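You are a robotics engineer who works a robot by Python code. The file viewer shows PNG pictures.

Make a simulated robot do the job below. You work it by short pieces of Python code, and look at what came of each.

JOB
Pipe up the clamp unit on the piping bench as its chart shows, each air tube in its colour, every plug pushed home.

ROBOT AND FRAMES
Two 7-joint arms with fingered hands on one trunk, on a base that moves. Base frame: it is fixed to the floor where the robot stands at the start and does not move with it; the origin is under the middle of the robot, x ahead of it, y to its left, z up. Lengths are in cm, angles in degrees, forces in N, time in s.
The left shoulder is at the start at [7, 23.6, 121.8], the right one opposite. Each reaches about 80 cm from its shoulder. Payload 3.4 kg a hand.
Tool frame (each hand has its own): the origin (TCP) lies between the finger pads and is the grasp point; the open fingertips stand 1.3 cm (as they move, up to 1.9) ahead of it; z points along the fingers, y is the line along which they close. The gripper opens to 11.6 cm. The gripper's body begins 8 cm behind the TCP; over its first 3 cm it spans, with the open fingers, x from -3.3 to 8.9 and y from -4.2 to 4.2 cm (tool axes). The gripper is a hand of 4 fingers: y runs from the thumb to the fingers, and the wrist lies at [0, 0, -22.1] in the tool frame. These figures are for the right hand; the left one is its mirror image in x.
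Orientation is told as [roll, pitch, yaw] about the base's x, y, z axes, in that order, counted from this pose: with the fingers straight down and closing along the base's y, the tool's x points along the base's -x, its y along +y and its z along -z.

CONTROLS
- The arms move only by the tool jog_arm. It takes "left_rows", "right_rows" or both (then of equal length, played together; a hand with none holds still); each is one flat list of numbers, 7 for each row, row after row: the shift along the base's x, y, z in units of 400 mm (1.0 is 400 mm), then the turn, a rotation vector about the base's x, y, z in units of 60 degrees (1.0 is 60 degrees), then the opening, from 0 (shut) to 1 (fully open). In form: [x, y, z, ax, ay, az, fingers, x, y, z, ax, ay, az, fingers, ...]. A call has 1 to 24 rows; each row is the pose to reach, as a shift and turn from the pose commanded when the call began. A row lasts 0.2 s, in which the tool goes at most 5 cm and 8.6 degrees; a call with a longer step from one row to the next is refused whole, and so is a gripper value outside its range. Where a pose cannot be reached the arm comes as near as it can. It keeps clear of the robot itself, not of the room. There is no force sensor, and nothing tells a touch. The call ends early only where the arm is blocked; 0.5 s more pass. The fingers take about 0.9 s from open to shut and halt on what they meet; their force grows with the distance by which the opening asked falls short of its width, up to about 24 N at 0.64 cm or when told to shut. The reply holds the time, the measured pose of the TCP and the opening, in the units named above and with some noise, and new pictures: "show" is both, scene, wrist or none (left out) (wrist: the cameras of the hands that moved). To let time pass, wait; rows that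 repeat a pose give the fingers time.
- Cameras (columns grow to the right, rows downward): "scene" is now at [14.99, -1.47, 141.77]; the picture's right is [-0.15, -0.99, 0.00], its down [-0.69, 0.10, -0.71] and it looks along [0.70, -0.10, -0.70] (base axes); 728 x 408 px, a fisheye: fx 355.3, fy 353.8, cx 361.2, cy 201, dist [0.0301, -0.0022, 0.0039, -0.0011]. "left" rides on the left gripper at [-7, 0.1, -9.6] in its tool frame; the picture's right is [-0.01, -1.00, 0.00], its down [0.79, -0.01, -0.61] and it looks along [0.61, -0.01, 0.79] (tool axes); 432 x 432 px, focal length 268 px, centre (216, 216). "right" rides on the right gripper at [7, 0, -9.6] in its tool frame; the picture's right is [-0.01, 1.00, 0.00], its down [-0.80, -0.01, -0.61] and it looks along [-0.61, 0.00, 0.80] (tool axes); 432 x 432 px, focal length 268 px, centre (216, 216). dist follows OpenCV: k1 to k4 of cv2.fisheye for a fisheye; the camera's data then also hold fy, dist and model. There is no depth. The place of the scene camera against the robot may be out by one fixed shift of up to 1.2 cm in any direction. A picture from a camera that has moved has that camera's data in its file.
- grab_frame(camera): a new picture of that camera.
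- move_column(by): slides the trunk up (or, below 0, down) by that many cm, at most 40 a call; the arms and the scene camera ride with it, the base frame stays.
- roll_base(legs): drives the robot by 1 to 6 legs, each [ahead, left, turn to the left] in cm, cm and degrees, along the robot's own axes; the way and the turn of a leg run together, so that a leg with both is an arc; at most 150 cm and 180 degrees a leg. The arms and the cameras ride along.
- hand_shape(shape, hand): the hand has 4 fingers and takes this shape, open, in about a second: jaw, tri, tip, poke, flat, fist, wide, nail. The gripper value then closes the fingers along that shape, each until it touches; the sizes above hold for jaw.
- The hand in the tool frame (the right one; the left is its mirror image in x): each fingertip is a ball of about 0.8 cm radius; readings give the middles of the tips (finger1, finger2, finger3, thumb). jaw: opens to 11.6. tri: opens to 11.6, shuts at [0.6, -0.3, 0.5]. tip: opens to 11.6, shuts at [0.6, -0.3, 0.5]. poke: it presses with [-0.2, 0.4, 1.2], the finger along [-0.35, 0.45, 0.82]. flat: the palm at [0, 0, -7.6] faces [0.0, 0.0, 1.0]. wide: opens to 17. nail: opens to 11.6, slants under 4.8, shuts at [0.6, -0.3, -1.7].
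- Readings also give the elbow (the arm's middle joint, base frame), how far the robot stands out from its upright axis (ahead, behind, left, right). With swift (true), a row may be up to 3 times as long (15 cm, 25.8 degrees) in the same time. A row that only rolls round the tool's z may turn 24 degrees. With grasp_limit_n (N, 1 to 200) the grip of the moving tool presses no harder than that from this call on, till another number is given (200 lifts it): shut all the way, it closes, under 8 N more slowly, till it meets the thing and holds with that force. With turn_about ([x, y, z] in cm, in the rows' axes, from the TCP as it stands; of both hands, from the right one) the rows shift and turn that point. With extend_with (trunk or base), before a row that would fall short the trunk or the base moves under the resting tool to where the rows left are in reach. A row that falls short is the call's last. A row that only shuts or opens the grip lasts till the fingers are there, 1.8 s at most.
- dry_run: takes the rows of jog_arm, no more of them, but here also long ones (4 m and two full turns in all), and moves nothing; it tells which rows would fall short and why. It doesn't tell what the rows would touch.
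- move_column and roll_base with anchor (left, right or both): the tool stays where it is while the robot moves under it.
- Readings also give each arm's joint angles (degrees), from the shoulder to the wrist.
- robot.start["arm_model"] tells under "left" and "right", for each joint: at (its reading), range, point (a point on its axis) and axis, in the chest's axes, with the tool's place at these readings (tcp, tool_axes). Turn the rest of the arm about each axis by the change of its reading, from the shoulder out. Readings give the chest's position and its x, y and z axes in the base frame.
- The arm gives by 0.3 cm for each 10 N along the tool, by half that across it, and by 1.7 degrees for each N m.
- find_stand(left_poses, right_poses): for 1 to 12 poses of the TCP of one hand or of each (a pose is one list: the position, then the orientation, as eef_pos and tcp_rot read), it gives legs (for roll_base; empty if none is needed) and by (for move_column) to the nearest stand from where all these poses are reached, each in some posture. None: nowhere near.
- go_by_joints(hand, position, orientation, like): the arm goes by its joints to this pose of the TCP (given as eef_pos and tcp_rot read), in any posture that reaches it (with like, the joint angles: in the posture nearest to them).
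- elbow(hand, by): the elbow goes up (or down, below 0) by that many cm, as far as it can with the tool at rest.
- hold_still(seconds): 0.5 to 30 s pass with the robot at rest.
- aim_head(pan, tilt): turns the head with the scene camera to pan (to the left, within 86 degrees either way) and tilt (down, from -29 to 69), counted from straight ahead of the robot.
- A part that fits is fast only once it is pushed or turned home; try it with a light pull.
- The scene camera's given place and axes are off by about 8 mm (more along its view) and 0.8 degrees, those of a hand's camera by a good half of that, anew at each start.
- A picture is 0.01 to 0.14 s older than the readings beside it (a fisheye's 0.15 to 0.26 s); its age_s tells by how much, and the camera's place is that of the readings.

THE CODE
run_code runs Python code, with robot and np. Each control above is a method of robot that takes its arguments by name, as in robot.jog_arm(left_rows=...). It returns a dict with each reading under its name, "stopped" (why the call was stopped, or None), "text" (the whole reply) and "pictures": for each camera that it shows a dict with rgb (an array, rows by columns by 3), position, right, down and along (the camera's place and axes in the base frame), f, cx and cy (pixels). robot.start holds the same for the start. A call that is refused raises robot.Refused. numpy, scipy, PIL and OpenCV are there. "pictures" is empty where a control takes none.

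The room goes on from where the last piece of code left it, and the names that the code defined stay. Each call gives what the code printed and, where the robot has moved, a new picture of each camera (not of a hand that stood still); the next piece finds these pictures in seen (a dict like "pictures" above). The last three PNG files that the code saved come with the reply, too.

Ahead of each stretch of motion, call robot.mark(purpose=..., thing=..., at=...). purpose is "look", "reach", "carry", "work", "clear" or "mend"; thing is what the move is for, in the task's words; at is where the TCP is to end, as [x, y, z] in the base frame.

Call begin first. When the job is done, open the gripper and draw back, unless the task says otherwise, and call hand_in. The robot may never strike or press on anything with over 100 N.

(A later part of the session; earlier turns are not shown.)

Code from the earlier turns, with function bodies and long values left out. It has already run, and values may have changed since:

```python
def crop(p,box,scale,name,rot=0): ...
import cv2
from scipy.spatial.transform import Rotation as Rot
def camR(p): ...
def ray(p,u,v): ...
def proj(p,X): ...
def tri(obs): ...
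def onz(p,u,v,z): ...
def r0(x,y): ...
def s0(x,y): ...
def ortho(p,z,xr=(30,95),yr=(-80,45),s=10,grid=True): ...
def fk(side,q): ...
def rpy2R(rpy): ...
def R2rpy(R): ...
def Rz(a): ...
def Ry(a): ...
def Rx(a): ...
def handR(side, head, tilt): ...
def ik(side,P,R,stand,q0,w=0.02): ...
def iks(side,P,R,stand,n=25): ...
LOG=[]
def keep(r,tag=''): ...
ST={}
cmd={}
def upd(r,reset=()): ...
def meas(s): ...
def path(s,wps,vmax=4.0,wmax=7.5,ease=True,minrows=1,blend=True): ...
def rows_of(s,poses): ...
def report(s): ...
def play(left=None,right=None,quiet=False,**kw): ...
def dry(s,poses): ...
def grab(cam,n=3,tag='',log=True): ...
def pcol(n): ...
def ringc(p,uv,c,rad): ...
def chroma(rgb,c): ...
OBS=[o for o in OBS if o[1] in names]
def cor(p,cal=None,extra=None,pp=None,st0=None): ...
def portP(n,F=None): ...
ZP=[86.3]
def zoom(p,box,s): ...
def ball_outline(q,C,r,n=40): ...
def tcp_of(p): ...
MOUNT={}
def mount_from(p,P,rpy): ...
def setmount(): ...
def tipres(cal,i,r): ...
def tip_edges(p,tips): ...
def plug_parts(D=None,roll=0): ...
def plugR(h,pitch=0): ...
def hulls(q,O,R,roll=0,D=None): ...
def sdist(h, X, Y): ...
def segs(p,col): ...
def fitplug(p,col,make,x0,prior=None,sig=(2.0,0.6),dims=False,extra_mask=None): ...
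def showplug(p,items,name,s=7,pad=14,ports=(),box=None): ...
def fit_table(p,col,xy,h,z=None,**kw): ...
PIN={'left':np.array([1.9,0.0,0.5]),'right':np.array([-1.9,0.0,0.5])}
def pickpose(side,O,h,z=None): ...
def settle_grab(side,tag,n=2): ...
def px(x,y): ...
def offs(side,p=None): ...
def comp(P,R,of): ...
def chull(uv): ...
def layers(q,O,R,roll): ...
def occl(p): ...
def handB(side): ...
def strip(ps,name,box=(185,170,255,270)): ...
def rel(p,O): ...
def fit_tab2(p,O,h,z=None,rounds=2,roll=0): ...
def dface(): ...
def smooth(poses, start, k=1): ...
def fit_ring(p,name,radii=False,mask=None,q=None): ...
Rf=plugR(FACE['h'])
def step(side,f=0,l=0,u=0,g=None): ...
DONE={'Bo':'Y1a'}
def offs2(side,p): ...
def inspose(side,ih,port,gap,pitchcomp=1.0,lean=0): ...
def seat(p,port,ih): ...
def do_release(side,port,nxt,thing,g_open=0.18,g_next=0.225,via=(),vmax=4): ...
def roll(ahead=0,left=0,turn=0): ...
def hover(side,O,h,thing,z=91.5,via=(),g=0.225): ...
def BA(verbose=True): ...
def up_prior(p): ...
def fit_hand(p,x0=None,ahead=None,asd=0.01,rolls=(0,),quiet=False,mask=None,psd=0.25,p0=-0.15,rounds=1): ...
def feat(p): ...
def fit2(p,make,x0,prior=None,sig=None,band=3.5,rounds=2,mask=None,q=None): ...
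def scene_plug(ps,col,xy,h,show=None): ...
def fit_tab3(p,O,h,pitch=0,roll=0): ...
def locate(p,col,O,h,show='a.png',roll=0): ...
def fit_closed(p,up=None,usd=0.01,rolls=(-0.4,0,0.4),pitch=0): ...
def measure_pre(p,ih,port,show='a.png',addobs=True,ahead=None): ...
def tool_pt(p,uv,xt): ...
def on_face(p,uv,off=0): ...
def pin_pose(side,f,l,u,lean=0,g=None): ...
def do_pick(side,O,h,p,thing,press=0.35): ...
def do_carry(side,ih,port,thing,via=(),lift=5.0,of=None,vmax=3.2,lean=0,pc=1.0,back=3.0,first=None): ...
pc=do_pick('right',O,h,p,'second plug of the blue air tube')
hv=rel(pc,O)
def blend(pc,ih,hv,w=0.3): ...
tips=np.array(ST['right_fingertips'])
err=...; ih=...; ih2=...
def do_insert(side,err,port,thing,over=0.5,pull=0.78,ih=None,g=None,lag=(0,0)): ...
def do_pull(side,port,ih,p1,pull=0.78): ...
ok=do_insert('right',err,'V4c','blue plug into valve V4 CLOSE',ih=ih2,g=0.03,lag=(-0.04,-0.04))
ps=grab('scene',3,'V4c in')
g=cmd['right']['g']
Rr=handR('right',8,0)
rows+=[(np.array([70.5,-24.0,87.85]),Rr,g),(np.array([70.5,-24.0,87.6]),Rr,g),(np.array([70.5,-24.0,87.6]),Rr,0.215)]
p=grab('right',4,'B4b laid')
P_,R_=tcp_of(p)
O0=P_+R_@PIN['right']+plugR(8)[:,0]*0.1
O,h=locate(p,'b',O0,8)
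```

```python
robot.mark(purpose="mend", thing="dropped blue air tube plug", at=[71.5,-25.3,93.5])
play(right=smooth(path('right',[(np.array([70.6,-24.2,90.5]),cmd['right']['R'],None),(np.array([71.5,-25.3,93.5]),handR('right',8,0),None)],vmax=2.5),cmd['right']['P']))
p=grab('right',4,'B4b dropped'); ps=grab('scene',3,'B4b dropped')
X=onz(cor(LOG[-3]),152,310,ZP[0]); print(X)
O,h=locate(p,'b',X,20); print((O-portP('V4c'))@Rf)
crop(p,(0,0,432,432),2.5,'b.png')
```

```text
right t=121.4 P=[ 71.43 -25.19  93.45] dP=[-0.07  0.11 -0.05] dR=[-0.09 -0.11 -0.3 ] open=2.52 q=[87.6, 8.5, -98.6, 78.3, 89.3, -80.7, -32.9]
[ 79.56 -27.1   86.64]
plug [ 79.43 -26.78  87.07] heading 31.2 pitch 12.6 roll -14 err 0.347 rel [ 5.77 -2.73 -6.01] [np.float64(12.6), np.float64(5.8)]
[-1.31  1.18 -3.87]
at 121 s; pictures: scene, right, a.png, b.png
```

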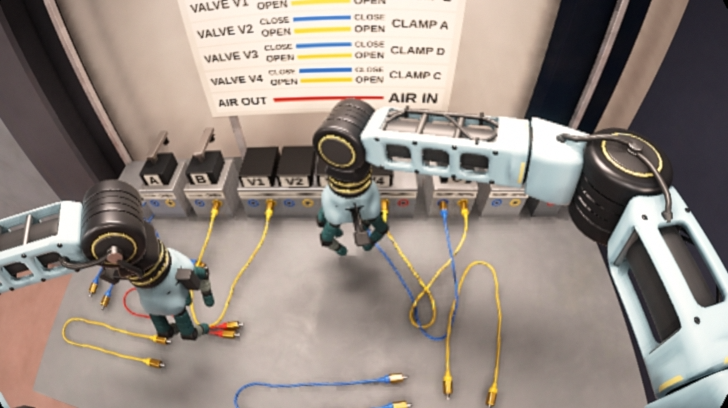

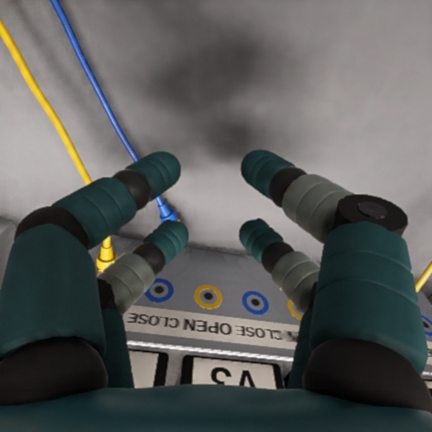

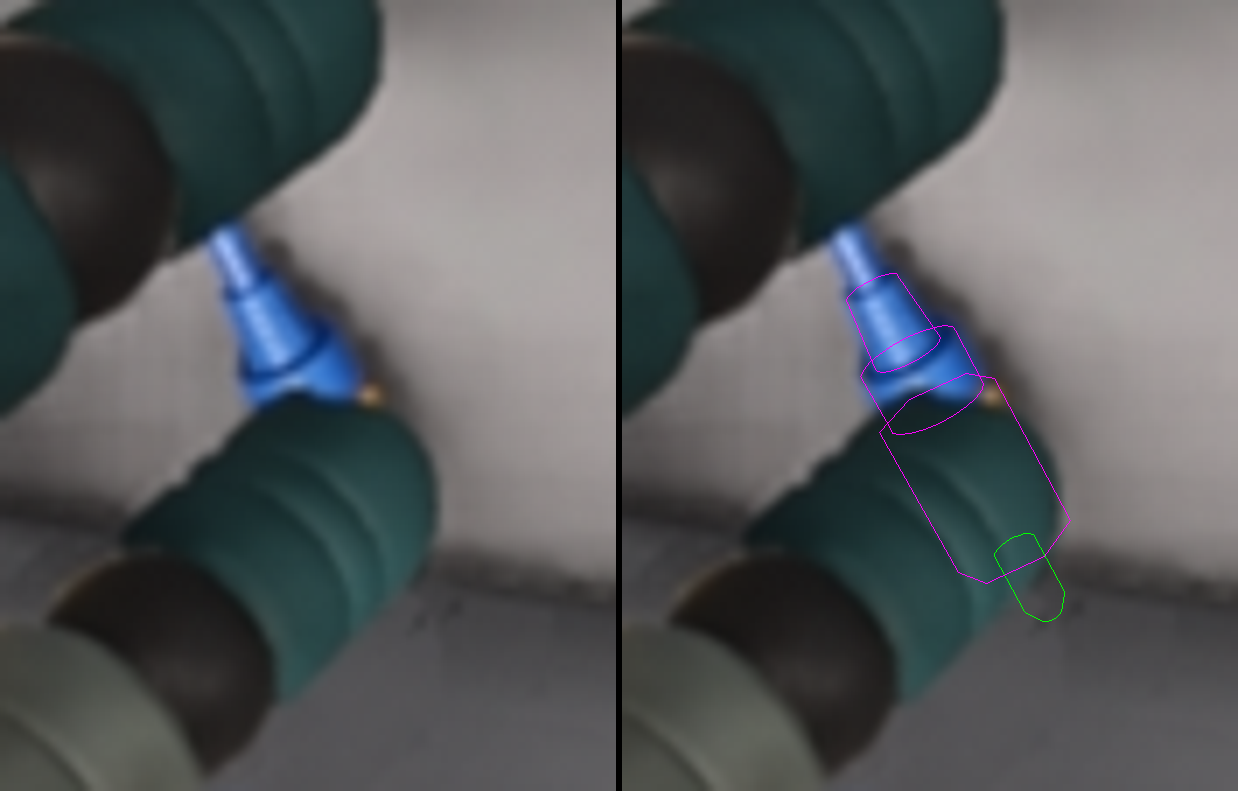

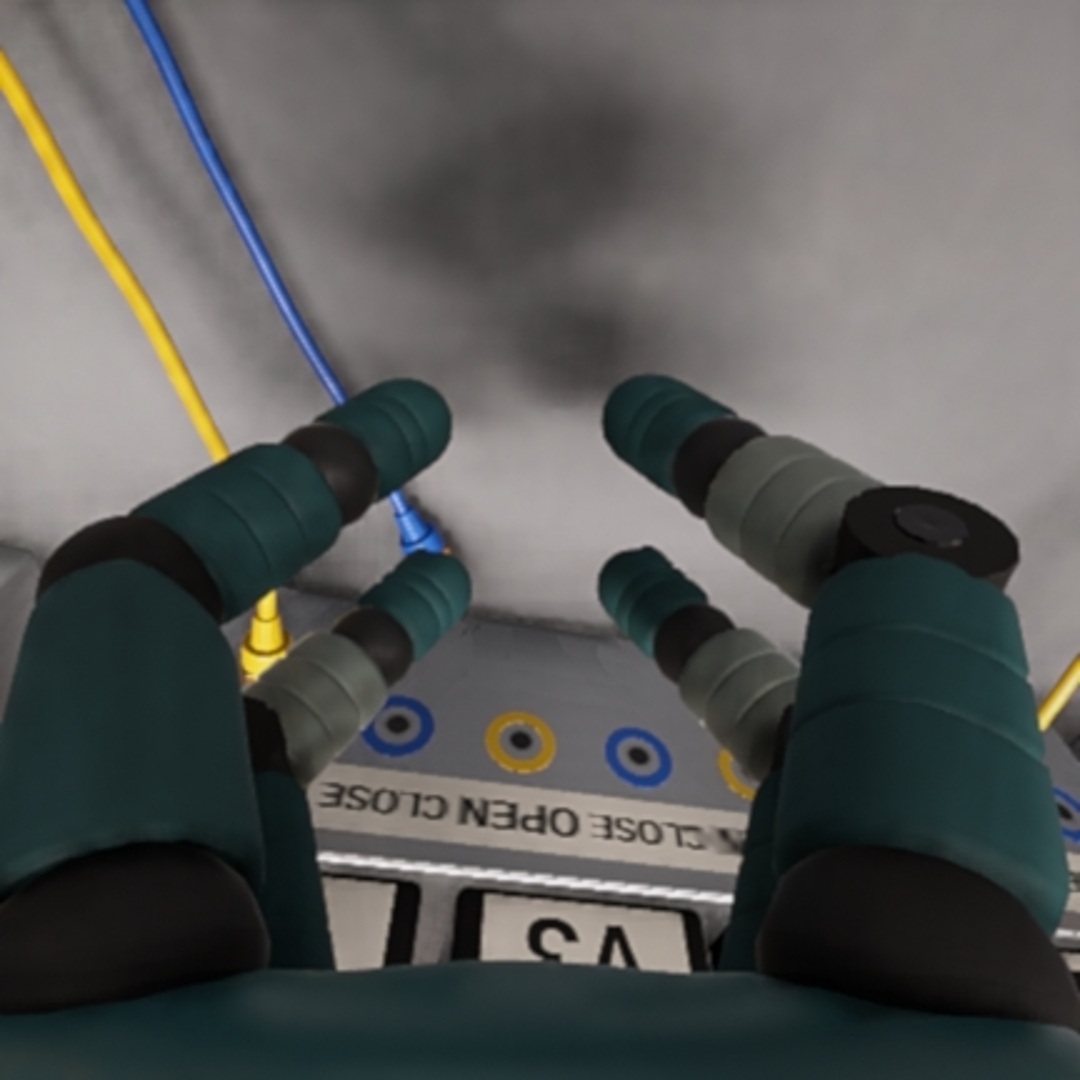

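```python
pA=[x for x in LOG if x['tag']=='B4b laid'][-1]; pB=p
# plug from both views
def mk(x): return np.array([79.5+x[0],-27+x[1],ZP[0]]),plugR(28+x[2]*10),0
xa=fit2(pA,mk,[0.01,0,0],rounds=2)[0]; xb=fit2(pB,mk,[0.01,0,0],rounds=2)[0]; print(mk(xa)[0],28+xa[2]*10,mk(xb)[0],28+xb[2]*10)
showplug(pA,[mk(xa)],'a.png',pad=40)
def trace(p,col,rows_,ur):
    out=[]
    for v in rows_:
        ch=chroma(p['rgb'][v,ur[0]:ur[1]],col)
        if ch.max()>40:
            w=np.clip(ch-ch.max()*0.5,0,None); out.append((ur[0]+(w*np.arange(len(w))).sum()/w.sum(),v))
    return out
def strand3d(pA,ta,pB,tb):
    out=[]; tb=np.array(tb); tbd=np.c_[np.interp(np.arange(tb[0,1],tb[-1,1],0.5),tb[:,1],tb[:,0]),np.arange(tb[0,1],tb[-1,1],0.5)]
    for uv in ta:
        o,d=ray(cor(pA),*uv); zs=np.arange(86.1,92,0.03); X=o+d*((zs-o[2])/d[2])[:,None]
        D=np.linalg.norm(proj(cor(pB),X)[:,None]-tbd[None],axis=2).min(1); k=D.argmin(); out.append(np.r_[X[k],D[k]])
    return np.array(out)
tbB=trace(pB,'b',list(range(0,160,5))+[198,200],(40,175)); taB=trace(pA,'b',list(range(110,195,12))+[252,260],(0,125))
print(strand3d(pA,taB,pB,tbB))
print('blue on z=86.4',np.array([onz(cor(pB),*uv,86.4) for uv in tbB[::3]]))
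tbY=trace(pB,'y',list(range(25,182,5)),(0,100))
print('yellow',strand3d(pB,tbY[::4],ps,[(u,v) for u,v in trace(ps,'y',range(218,280,2),(380,428))]))
pO=LOG[34]
print('open rear',[tool_pt(pO,uv,1.9) for uv in [(52,172),(40,193),(15,240),(372,168),(385,190),(412,228)]])
print('open front',[tool_pt(pO,uv,-1.9) for uv in [(82,238),(80,252),(343,236),(345,252)]])
crop(pO,(0,130,432,432),3,'b.png')
```

```text
[ 79.54 -26.99  86.64] 27.08870229542252 [ 79.38 -26.87  86.64] 28.067269949899078
[[ 67.32 -32.9   86.1    1.1 ]
 [ 67.75 -32.75  86.19   0.17]
 [ 68.22 -32.54  86.19   0.05]
 [ 68.71 -32.31  86.22   0.25]
 [ 69.24 -32.08  86.22   0.18]
 [ 69.79 -31.84  86.25   0.08]
 [ 70.39 -31.58  86.25   0.03]
 [ 71.02 -31.29  86.25   0.11]
 [ 74.43 -29.38  86.55   0.17]
 [ 74.62 -29.08  86.94   0.22]]
blue on z=86.4 [[ 64.85 -33.76  86.4 ]
 [ 65.41 -33.53  86.4 ]
 [ 66.01 -33.3   86.4 ]
 [ 66.64 -33.08  86.4 ]
 [ 67.31 -32.83  86.4 ]
 [ 68.01 -32.52  86.4 ]
 [ 68.75 -32.2   86.4 ]
 [ 69.55 -31.86  86.4 ]
 [ 70.39 -31.51  86.4 ]
 [ 71.29 -31.08  86.4 ]
 [ 72.25 -30.58  86.4 ]
 [ 76.03 -28.7   86.4 ]]
yellow [[ 66.05 -35.67  87.93   0.08]
 [ 66.7  -35.05  88.65   0.04]
 [ 67.46 -34.73  88.77   0.04]
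 [ 68.27 -34.41  88.86   0.1 ]
 [ 69.08 -33.88  89.1    0.03]
 [ 70.01 -33.44  89.19   0.08]
 [ 70.99 -33.02  89.34   0.03]
 [ 72.06 -32.61  89.49   0.18]]
open rear [array([ 1.9 , -6.66,  0.42]), array([ 1.9 , -6.29, -1.22]), array([ 1.9 , -5.67, -3.8 ]), array([1.9 , 6.67, 0.45]), array([ 1.9 ,  6.34, -1.28]), array([ 1.9 ,  6.07, -3.44])]
open front [array([-1.9 , -6.65,  0.55]), array([-1.9 , -6.34, -0.45]), array([-1.9 ,  6.53,  0.51]), array([-1.9 ,  6.2 , -0.62])]
at 121 s; pictures: a.png, b.png
```

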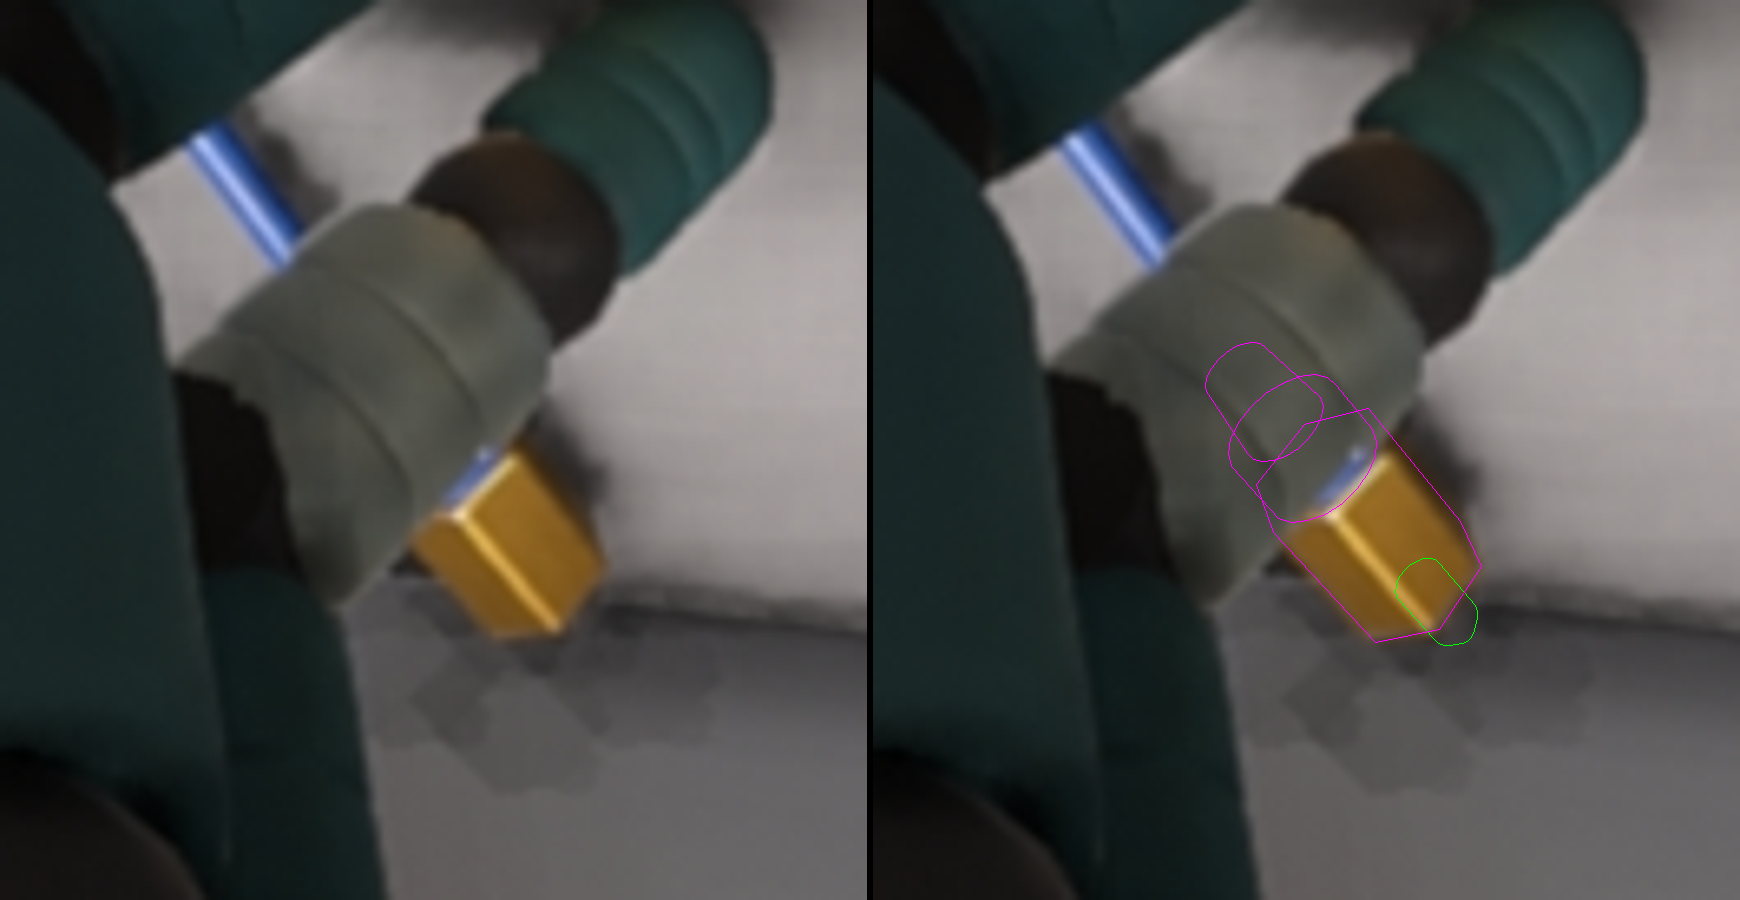

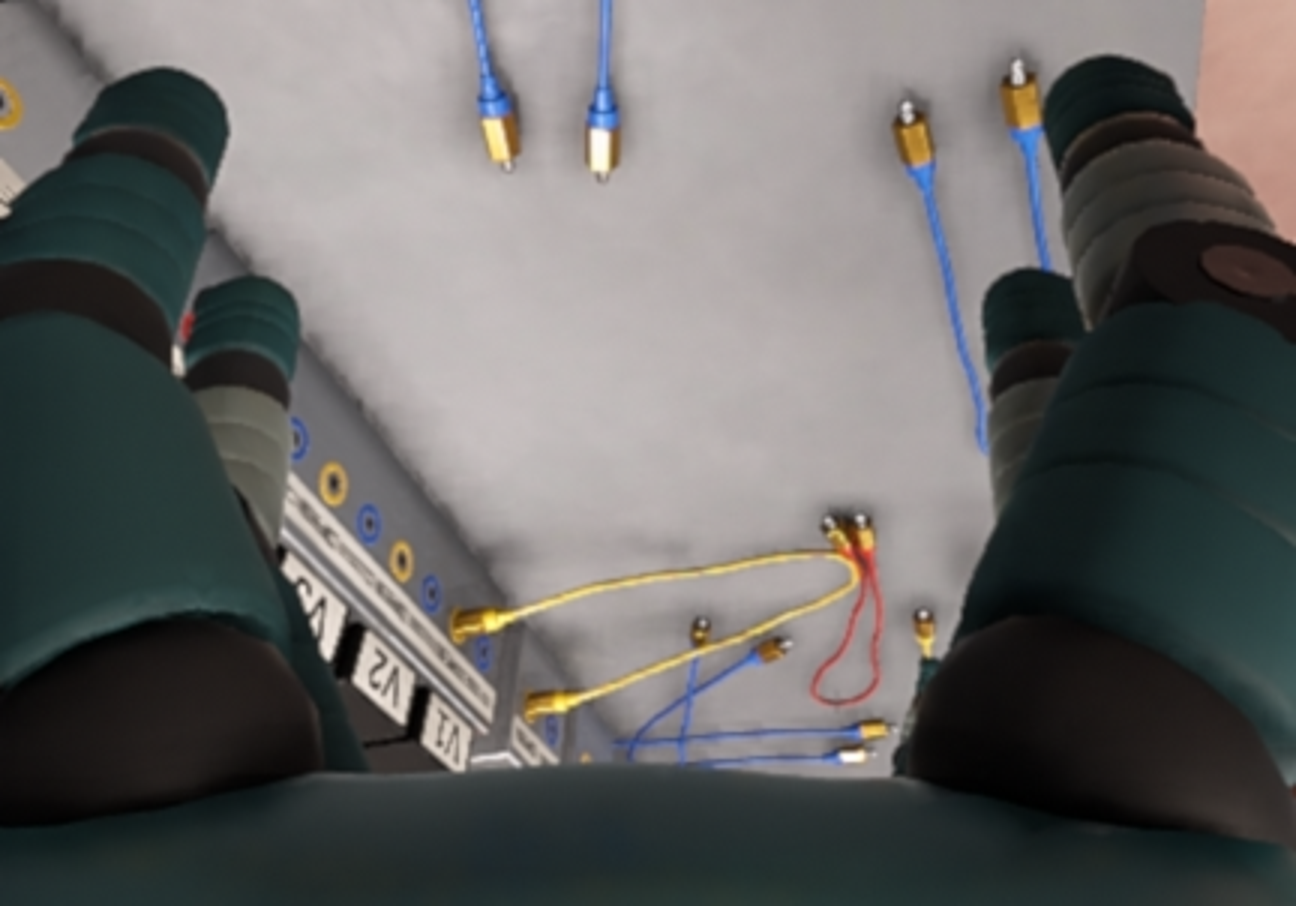

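```python
robot.mark(purpose="mend", thing="dropped blue air tube plug, draw it clear of the block", at=[72.6,-21.5,87.6])
of=offs('right',pB); Rr=handR('right',12,0); T0=np.array([75.1,-23.45,87.62])-of[0]*[1,1,0]
rows=path('right',[(np.r_[T0[:2],94.3],Rr,1.0)],vmax=1.0,ease=False)+[(np.r_[T0[:2],z],Rr,1.0) for z in (94.0,92.6,91.0,89.6,88.5,87.9,87.62)]
print(dry('right',rows)[:60]); play(right=rows)
p=grab('right',3,'B4b sweep start'); crop(p,(0,130,300,400),3.5,'b.png')
```

```text
every row is in reach
right fingertips at the last pose, as 
right t=124.3 P=[ 75.07 -23.77  87.5 ] dP=[-0.09 -0.14 -0.12] dR=[ 0.02 -0.1  -0.3 ] open=11.55 q=[80.8, -1.4, -101.1, 57.8, 87.7, -75.8, -46.3]
at 124 s; pictures: scene, right, b.png
```

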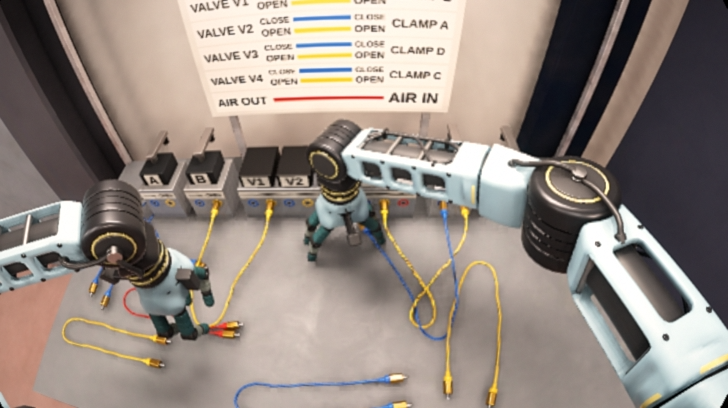

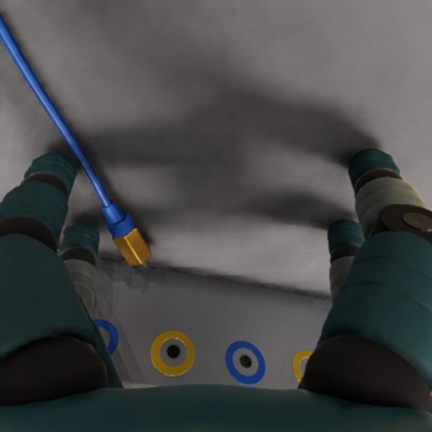

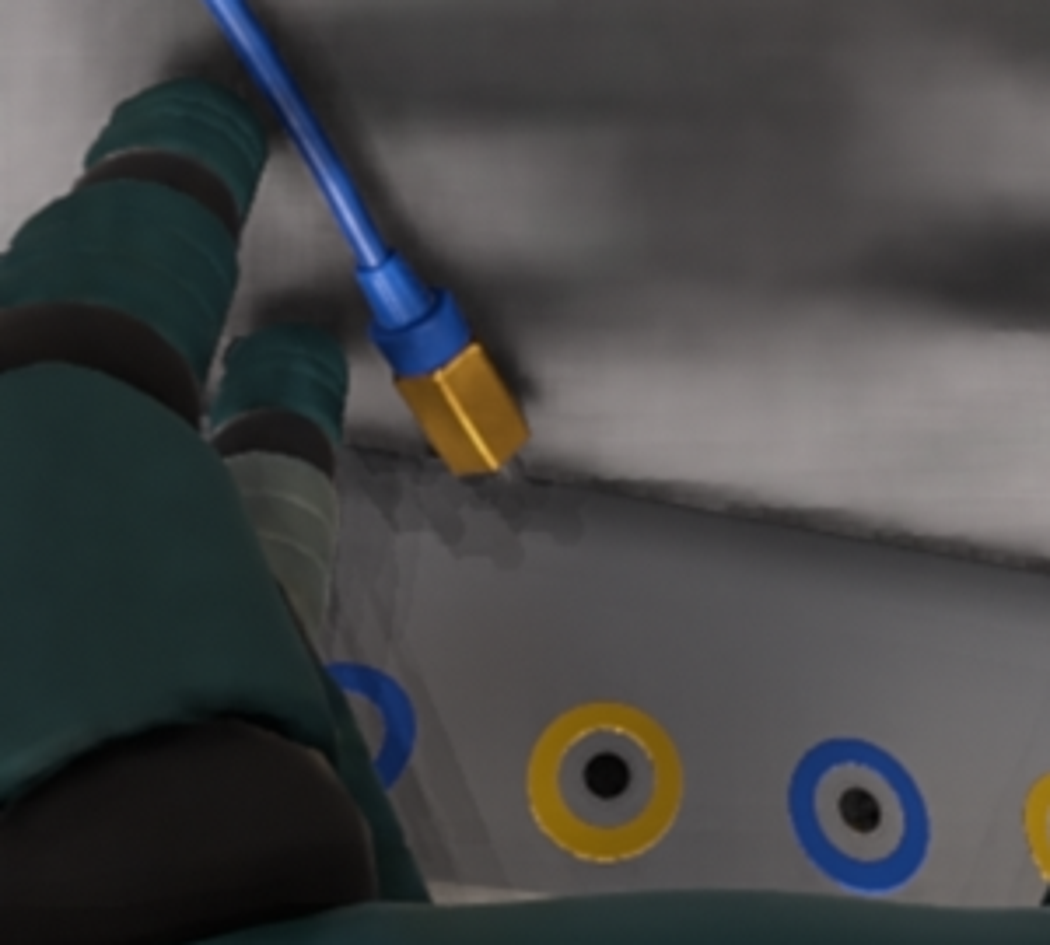

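```python
for pic,ns in ((p,('V3o','V3c')),(pB,('V3o','V3c'))):
    for n in ns:
        uv,x,e=fit_ring(pic,n); print(n,x[:2],round(e,2)); OBS.append((pic['id'],n,*uv,0.3))
P0=cmd['right']['P']+[0,0,0.06]; C0=P0+cmd['right']['R']@PIN['right']
rows=[]
for k,(g_,t_) in enumerate(zip((0.88,0.74,0.6,0.46,0.34,0.26,0.24,0.24),(0,0.05,0.15,0.33,0.55,0.78,0.93,1))):
    R_=handR('right',12+20*t_,0); rows.append((C0+np.array([-2.4,3.2,0])*t_-R_@PIN['right'],R_,g_))
play(right=rows); print(ST['right_fingertips'])
p=grab('right',4,'B4b gathered'); P_,R_=tcp_of(p)
O,h=locate(p,'b',P_+R_@PIN['right']+plugR(35)@np.array([2.0,-0.5,0]),38); print((O-portP('V3c'))@Rf)
```

```text
V3o [-0.05  0.05] 0.34
V3c [-0.03  0.05] 0.31
V3o [0.11 0.05] 0.3
V3c [0.13 0.04] 0.22
right t=127.2 P=[ 72.86 -21.09  87.58] dP=[-0.14 -0.05 -0.1 ] dR=[0.25 0.16 0.1 ] open=2.66 q=[80.4, -3.4, -100.7, 60.7, 86.5, -76.4, -61.7]
[[1.83, 2.11, 0.44], [-1.93, 2.11, 0.46], [-1.85, -2.07, 0.48], [1.87, -2.21, 0.5]]
plug [ 75.36 -19.92  86.75] heading 46.9 pitch 3.1 roll 4 err 0.299 rel [ 0.76 -0.33 -0.52] [np.float64(3.2), np.float64(3.1)]
[-5.94  0.48 -4.2 ]
at 127 s; pictures: scene, right, a.png
```

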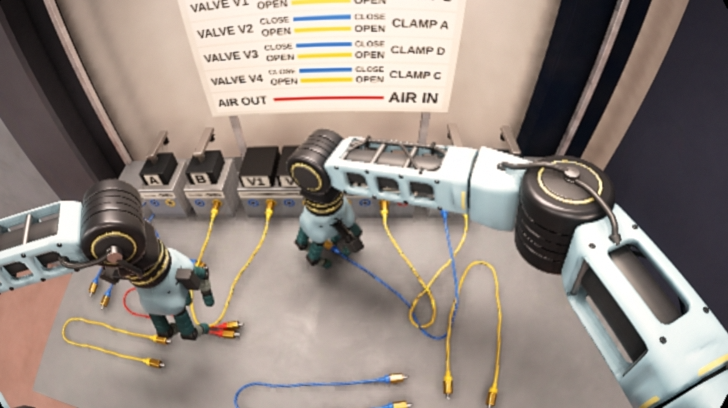

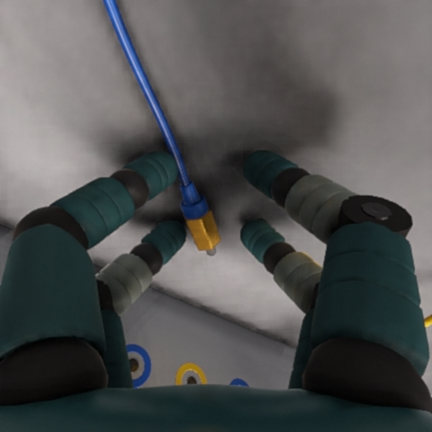

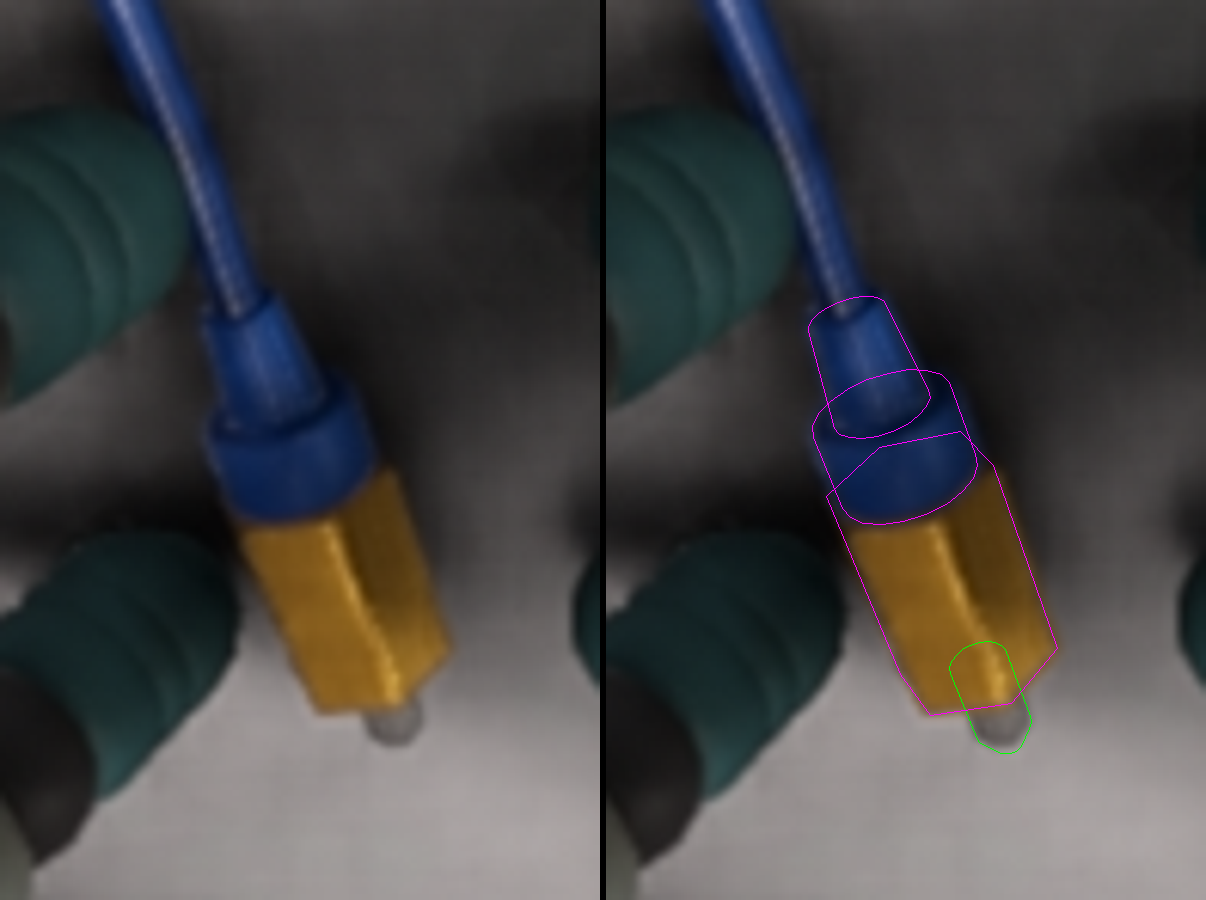

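```python
for side in ('left','right'):
    L_=[x for x in LOG if x['cam']==side and 'tcp' in x and x['id'] not in (9,10,11,12,15)]
    ts=np.array([x['tcp'][1].T@(x['position']-x['tcp'][0]) for x in L_]); Rs=[x['tcp'][1].T@camR(x) for x in L_]
    print(side,len(L_),'mean',ts.mean(0),'median',np.median(ts,0),'sd',ts.std(0),'old',MOUNT[side][1])
    u,_,vt=np.linalg.svd(np.mean(Rs,0)); print(np.degrees(Rot.from_matrix(MOUNT[side][0].T@(u@vt)).as_rotvec()))
    for x,t in zip(L_,ts): print('  ',x['tag'][:28].ljust(28),t)
```

```text
left 17 mean [-6.95  0.01 -9.57] median [-6.95  0.   -9.56] sd [0.11 0.1  0.09] old [-7.01  0.03 -9.63]
[ 0.05  0.03 -0.04]
   hoverY1                      [-7.05 -0.07 -9.41]
   Y1a lifted later             [-7.2  -0.1  -9.66]
   Y1a regrip closed            [-7.1  -0.09 -9.49]
   Y1a regrip lifted            [-6.96  0.06 -9.56]
   later                        [-6.96  0.06 -9.56]
   Bo pre                       [-7.02  0.   -9.58]
   Bo half                      [-6.94  0.21 -9.72]
   Bo home                      [-6.86 -0.02 -9.4 ]
   Bo pull                      [-7.06  0.18 -9.58]
   Bo released                  [-6.89  0.02 -9.49]
   Y1b near                     [-6.94 -0.02 -9.75]
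   second plug of the yellow ai [-6.79  0.07 -9.66]
   V1o pre                      [-6.95  0.11 -9.52]
   V1o home                     [-6.86  0.05 -9.55]
   V1o pull                     [-7.02 -0.01 -9.55]
   V1o released                 [-6.7  -0.04 -9.66]
   R hover                      [-6.93 -0.21 -9.58]
right 30 mean [ 6.97  0.1  -9.7 ] median [ 6.96  0.09 -9.7 ] sd [0.08 0.07 0.07] old [ 6.94  0.05 -9.56]
[-0.08  0.02 -0.02]
   right high                   [ 6.99  0.18 -9.56]
   B4a near                     [ 7.09  0.04 -9.66]
   yellow air tube plug (right  [ 6.87  0.07 -9.62]
   yellow air tube plug (right  [ 6.96  0.09 -9.75]
   Co pre                       [ 7.06  0.09 -9.68]
   Co home                      [ 7.    0.1  -9.71]
   Co pull                      [ 6.93  0.17 -9.76]
   Co released                  [ 6.94  0.15 -9.7 ]
   B4a near2                    [ 6.77  0.23 -9.76]
   blue air tube plug (right pi [ 6.83  0.   -9.71]
   Cc pre                       [ 6.99  0.03 -9.76]
   Cc home                      [ 7.09  0.13 -9.8 ]
   Cc home2                     [ 6.98  0.08 -9.67]
   Cc pull                      [ 6.91 -0.04 -9.78]
   Cc released                  [ 6.92  0.18 -9.56]
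   Y4b near                     [ 6.95  0.21 -9.78]
   second plug of the yellow ai [ 7.03 -0.01 -9.79]
   V4o pre                      [ 7.04  0.16 -9.63]
   V4o home                     [ 6.92 -0.   -9.64]
   V4o home2                    [ 7.12  0.04 -9.91]
   V4o pull                     [ 7.06  0.05 -9.69]
   V4o released                 [ 6.86  0.03 -9.68]
   B4b near                     [ 6.91  0.04 -9.61]
   second plug of the blue air  [ 7.11  0.11 -9.71]
   V4c pre                      [ 7.    0.26 -9.63]
   V4c home                     [ 6.96  0.17 -9.71]
   B4b laid                     [ 6.99  0.08 -9.67]
   B4b dropped                  [ 6.92  0.09 -9.67]
   B4b sweep start              [ 6.95  0.07 -9.68]
   B4b gathered                 [ 6.86  0.08 -9.75]
at 127 s; pictures: none, as the robot has not moved
```

```python
MOUNT['left']=(MOUNT['left'][0],np.array([-6.97,0.03,-9.58])); MOUNT['right']=(MOUNT['right'][0],np.array([6.97,0.08,-9.69]))
BA()
O,h=locate(p,'b',O,h,show=None)
GB=1.42; GC=0.0; GL=18
of=offs('right',p); P,R=comp(*pickpose('right',O,h-1,z=87.6),of)
robot.mark(purpose="mend", thing="blue air tube plug, grip anew", at=[float(x) for x in P])
play(right=path('right',[(P,R,0.225)],wmax=6,ease=False))
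p=grab('right',4,'B4b aligned'); O,h=locate(p,'b',O,h)
```

```text
scene [-0.06 -0.75 -1.11 -0.03 -0.52  0.08] +- [0.4  0.31 0.39 0.22 0.14 0.1 ]
left [-0.11  0.16 -0.09 -0.27  0.07  0.14] +- [0.04 0.04 0.05 0.13 0.14 0.12]
right [ 0.18 -0.15 -0.05  0.14 -0.08  0.22] +- [0.04 0.03 0.06 0.11 0.11 0.1 ]
sh [ 0.09  0.2  -0.36] st0 [ 0.02  0.01 -0.01]
face x,h,z [81.23 -4.93 90.9 ] +- [0.06 0.11 0.06] zp 86.62 +- 0.06
s [-37.06 -33.06 -26.09 -22.09 -14.5  -10.9   -7.3   -3.7   -0.1    3.49   7.09  10.69  14.29  21.88  25.88  32.9   36.91  45.43] +- 0.04
35 right 1 rms 0.24 pp [-0.04  0.13  0.04  0.06  0.02  0.02] []
38 right 3 rms 0.11 pp [-0.05 -0.05 -0.07 -0.02  0.06 -0.04] []
40 right 1 rms 0.06 pp [ 0.03  0.07  0.04  0.02 -0.03  0.03] []
47 right 1 rms 0.03 pp [ 0.01 -0.03  0.02 -0.01 -0.01 -0.01] []
55 right 1 rms 0.03 pp [ 0.02 -0.03  0.03 -0.01 -0.02 -0.01] []
64 right 1 rms 0.03 pp [-0.02 -0.04 -0.02 -0.01  0.01 -0.02] []
68 right 2 rms 0.05 pp [ 0.01 -0.07 -0.02 -0.03  0.01 -0.04] []
70 right 2 rms 0.06 pp [ 0.01  0.07 -0.01  0.02 -0.    0.02] []
plug [ 75.33 -19.96  86.71] heading 46.7 pitch 2.7 roll 4 err 0.297 rel [ 0.68 -0.32 -0.43] [np.float64(2.7), np.float64(2.7)]
right t=128.4 P=[ 73.04 -22.43  87.61] dP=[-0.   -0.11 -0.03] dR=[ 0.05  0.28 -0.37] open=2.55 q=[80.5, -0.9, -100.4, 63.1, 86.1, -76.6, -75.1]
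plug [ 75.16 -20.13  86.62] heading 46.9 pitch -0.5 roll 8 err 0.251 rel [ 1.29  0.01 -0.37] [np.float64(-0.5), np.float64(-0.5)]
at 128 s; pictures: scene, right, a.png
```

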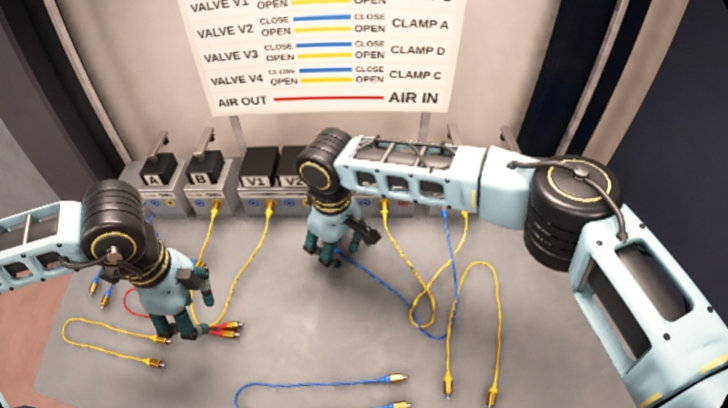

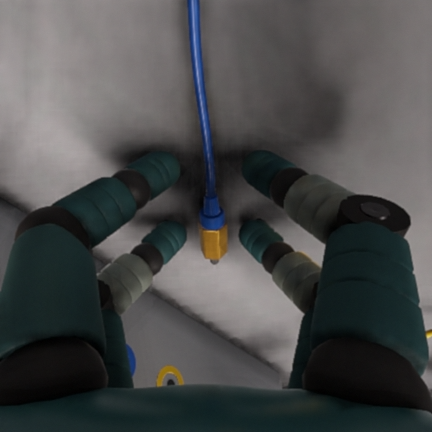

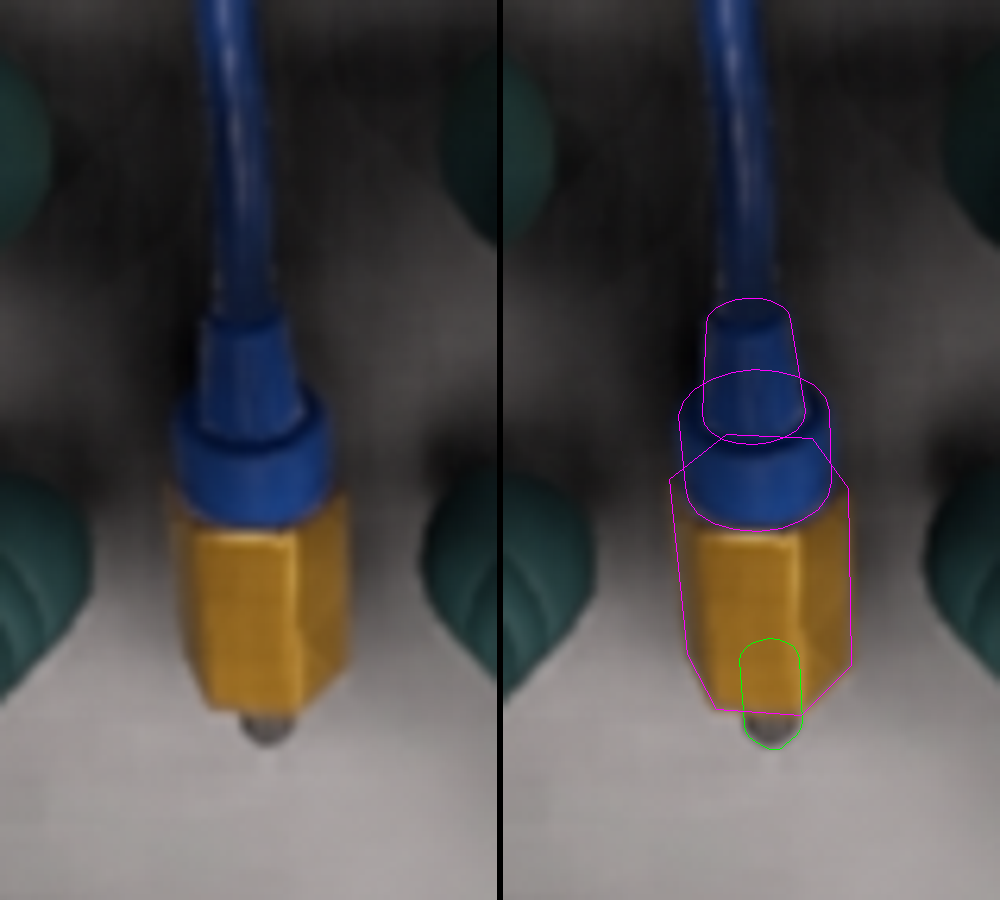

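```python
P=cmd['right']['P']-plugR(h)[:,0]*0.1; R=cmd['right']['R']; P=P-[0,0,0.58]
play(right=[(P,R,0.225),(P,R,0.225),(P,R,0.0)],grasp_limit_n=GL); print(ST['right_fingertips'])
pc=grab('right',3,'B4b closed2'); ih=fit_closed(pc,pitch=0); hv=rel(pc,O); print('from hover',hv); showplug(pc,[ih['it']],'a.png',pad=24)
```

```text
right t=129.8 P=[ 72.85 -22.54  87.41] dP=[-0.13 -0.15  0.35] dR=[ 0.19 -0.15 -0.17] open=0.74 q=[82.1, -0.7, -102.6, 63.9, 88.1, -75.1, -74.8]
[[1.89, 1.11, 0.61], [-1.88, 1.33, 0.48], [-1.88, -1.38, 0.47], [1.86, -1.14, 0.51]]
up by height -0.25 by tips -0.16 [ 72.91 -22.45  87.32]
closed: ahead 1.45 left -0.03 up -0.21 yaw 1.4 pitch -0.4 roll 9  err 0.298
from hover [ 1.32  0.02 -0.21]
at 130 s; pictures: scene, right, a.png
```

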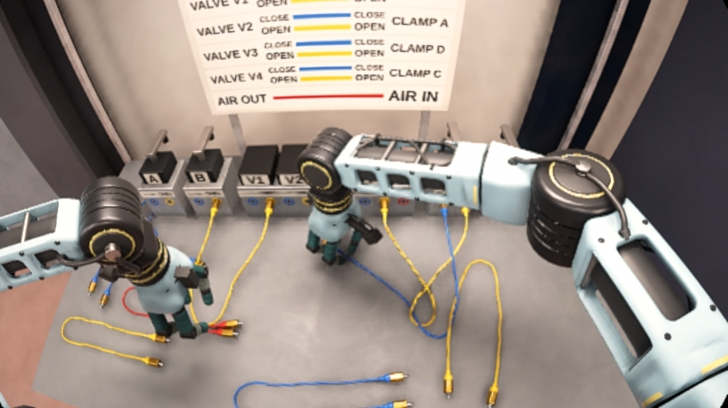

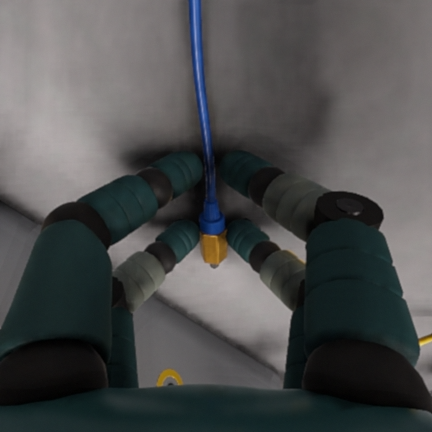

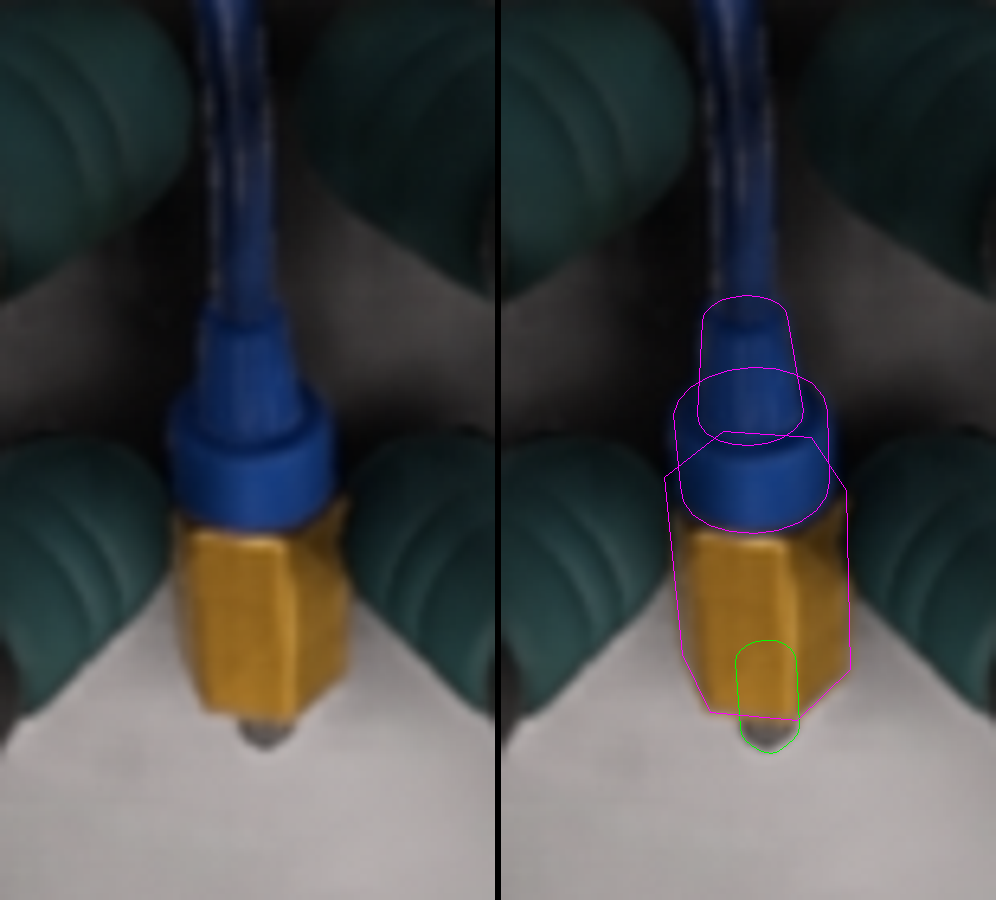

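```python
ih=blend(pc,ih,hv)
p=do_carry('right',ih,'V4c','blue air tube plug to valve V4 CLOSE',lift=0,lean=2,pc=0,via=[(np.array([72.3,-23.5,91.0]),handR('right',35,0),None),(np.array([71.5,-26.0,92.0]),handR('right',10,1),None)])
ih2,err=measure_pre(p,ih,'V4c')
```

```text
in hand: ahead 1.41 left -0.03 up -0.17 yaw 1.4 pitch -0.6 roll 9  err 0.297 nose [ 2.41  0.03 -0.19]
right t=133.6 P=[ 74.84 -27.54  91.51] dP=[-0.18 -0.03  0.04] dR=[-0.14  0.12  0.12] open=0.0 q=[86.9, 8.8, -100.6, 72.0, 88.6, -77.7, -25.1]
tips [[1.89, 0.77, 0.59], [-1.91, 1.25, 0.36], [-1.88, -1.06, 0.31], [1.82, -0.71, 0.62]]
    [ 1.42 -0.03 -0.38 -0.23 -0.17  0.1 ] 0.396
    [ 1.42 -0.02 -0.38 -0.22 -0.17  0.12] 0.391
in hand: ahead 1.42 left -0.02 up -0.38 yaw -2.2 pitch -1.7 roll 4  err 0.391 nose [ 2.42 -0.12 -0.45]
ring off [ 0.02 -0.06] fit 0.29 nose rel port (fwd,left,up) [-1.4  -0.2  -0.26] plug yaw/pitch vs face [-3.45  0.23]
at 134 s; pictures: scene, right, a.png
```

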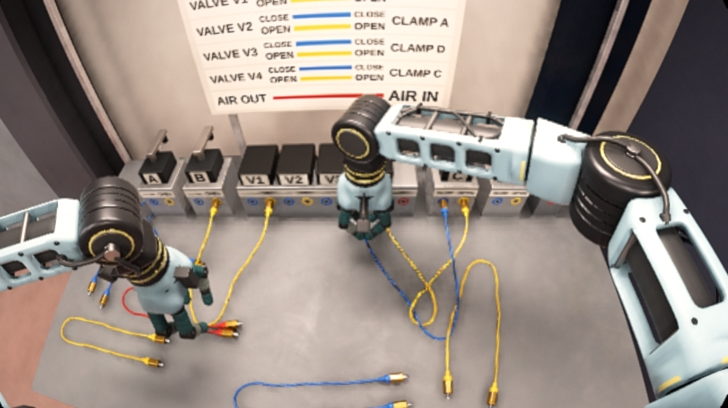

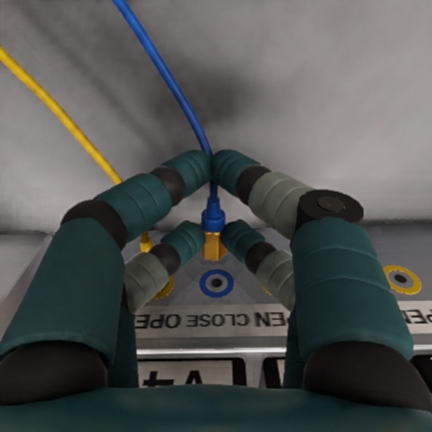

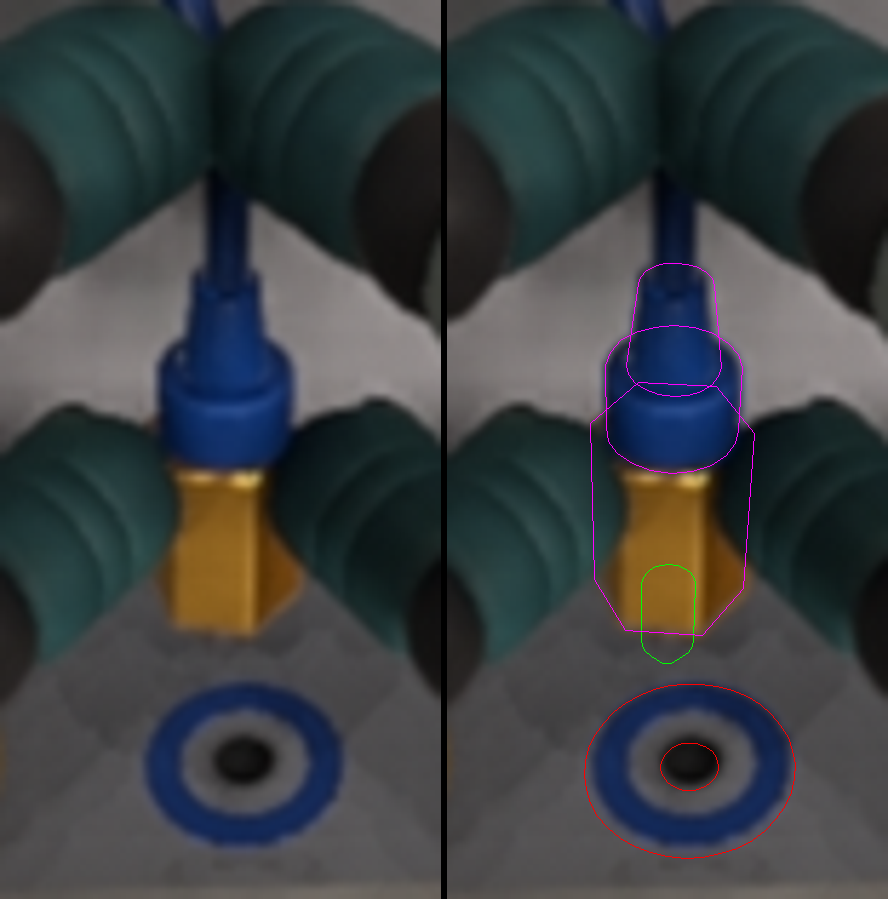

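```python
def do_half(side,err,port,thing,ih,lag=(0,0),to=0.5):
    gap=-err[0]+1.0; l,u=-err[1]+lag[0],-err[2]+lag[1]
    d=Rf.T@ih['R'][:,0]; yaw=np.degrees(np.arcsin(d[1])); pit=np.degrees(np.arcsin(d[2]))
    dy=-yaw*0.8 if abs(yaw)>1 else 0; dp=-(pit-1)*0.8 if pit<-1.5 else 0
    P0,R0=cmd[side]['P'],cmd[side]['R']; N=P0+R0@(ih['Ot']+ih['Rt'][:,0])
    Q=Rz(dy)@Rot.from_rotvec(-Rf[:,1]*np.radians(dp)).as_matrix(); P1=N+Q@(P0-N); R1=Q@R0
    g=cmd[side]['g']; st=lambda f:(P1+Rf@np.array([f,l,u]),R1,g)
    robot.mark(purpose="work", thing=thing, at=[float(x) for x in st(gap)[0]])
    play(**{side:[st(f) for f in (gap-1.8,gap-1.3,gap-0.85,gap-to)]}); p1=grab(side,3,port+' half')
    i3=fit_hand(p1,x0=ih['x'],ahead=ih['x'][0],rolls=(ih['x'][5],),psd=0.6,p0=ih['x'][4])
    q=cor(p1); m=np.zeros((432,432),np.uint8)
    for h_ in hulls(q,*i3['it']).values(): cv2.fillConvexPoly(m,np.round(h_).astype(np.int32),1)
    g1,it=seat(p1,port,ih); P_,R_=tcp_of(p1)
    print('gap %.2f'%g1,'O rel port',(i3['O']-portP(port))@Rf,'change in hand',i3['x'][:5]-ih['x'][:5])
    return p1,i3,g1
ph,i3,g1=do_half('right',err,'V4c','blue plug into valve V4 CLOSE',ih2,lag=(-0.02,-0.07))
strip([p,ph],'a.png',box=(175,180,255,310))
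```

```text
right t=134.9 P=[ 76.55 -27.76  91.64] dP=[-0.36 -0.06 -0.02] dR=[-0.14  0.11 -0.04] open=0.0 q=[86.3, 6.6, -99.7, 65.6, 89.2, -78.3, -31.9]
in hand: ahead 1.42 left -0.02 up -0.35 yaw -2.1 pitch 0.6 roll 4  err 0.372 nose [ 2.42 -0.11 -0.32]
gap 0.31 O rel port [-0.74 -0.05  0.11] change in hand [0.   0.01 0.03 0.01 0.23]
at 135 s; pictures: scene, right, a.png
```

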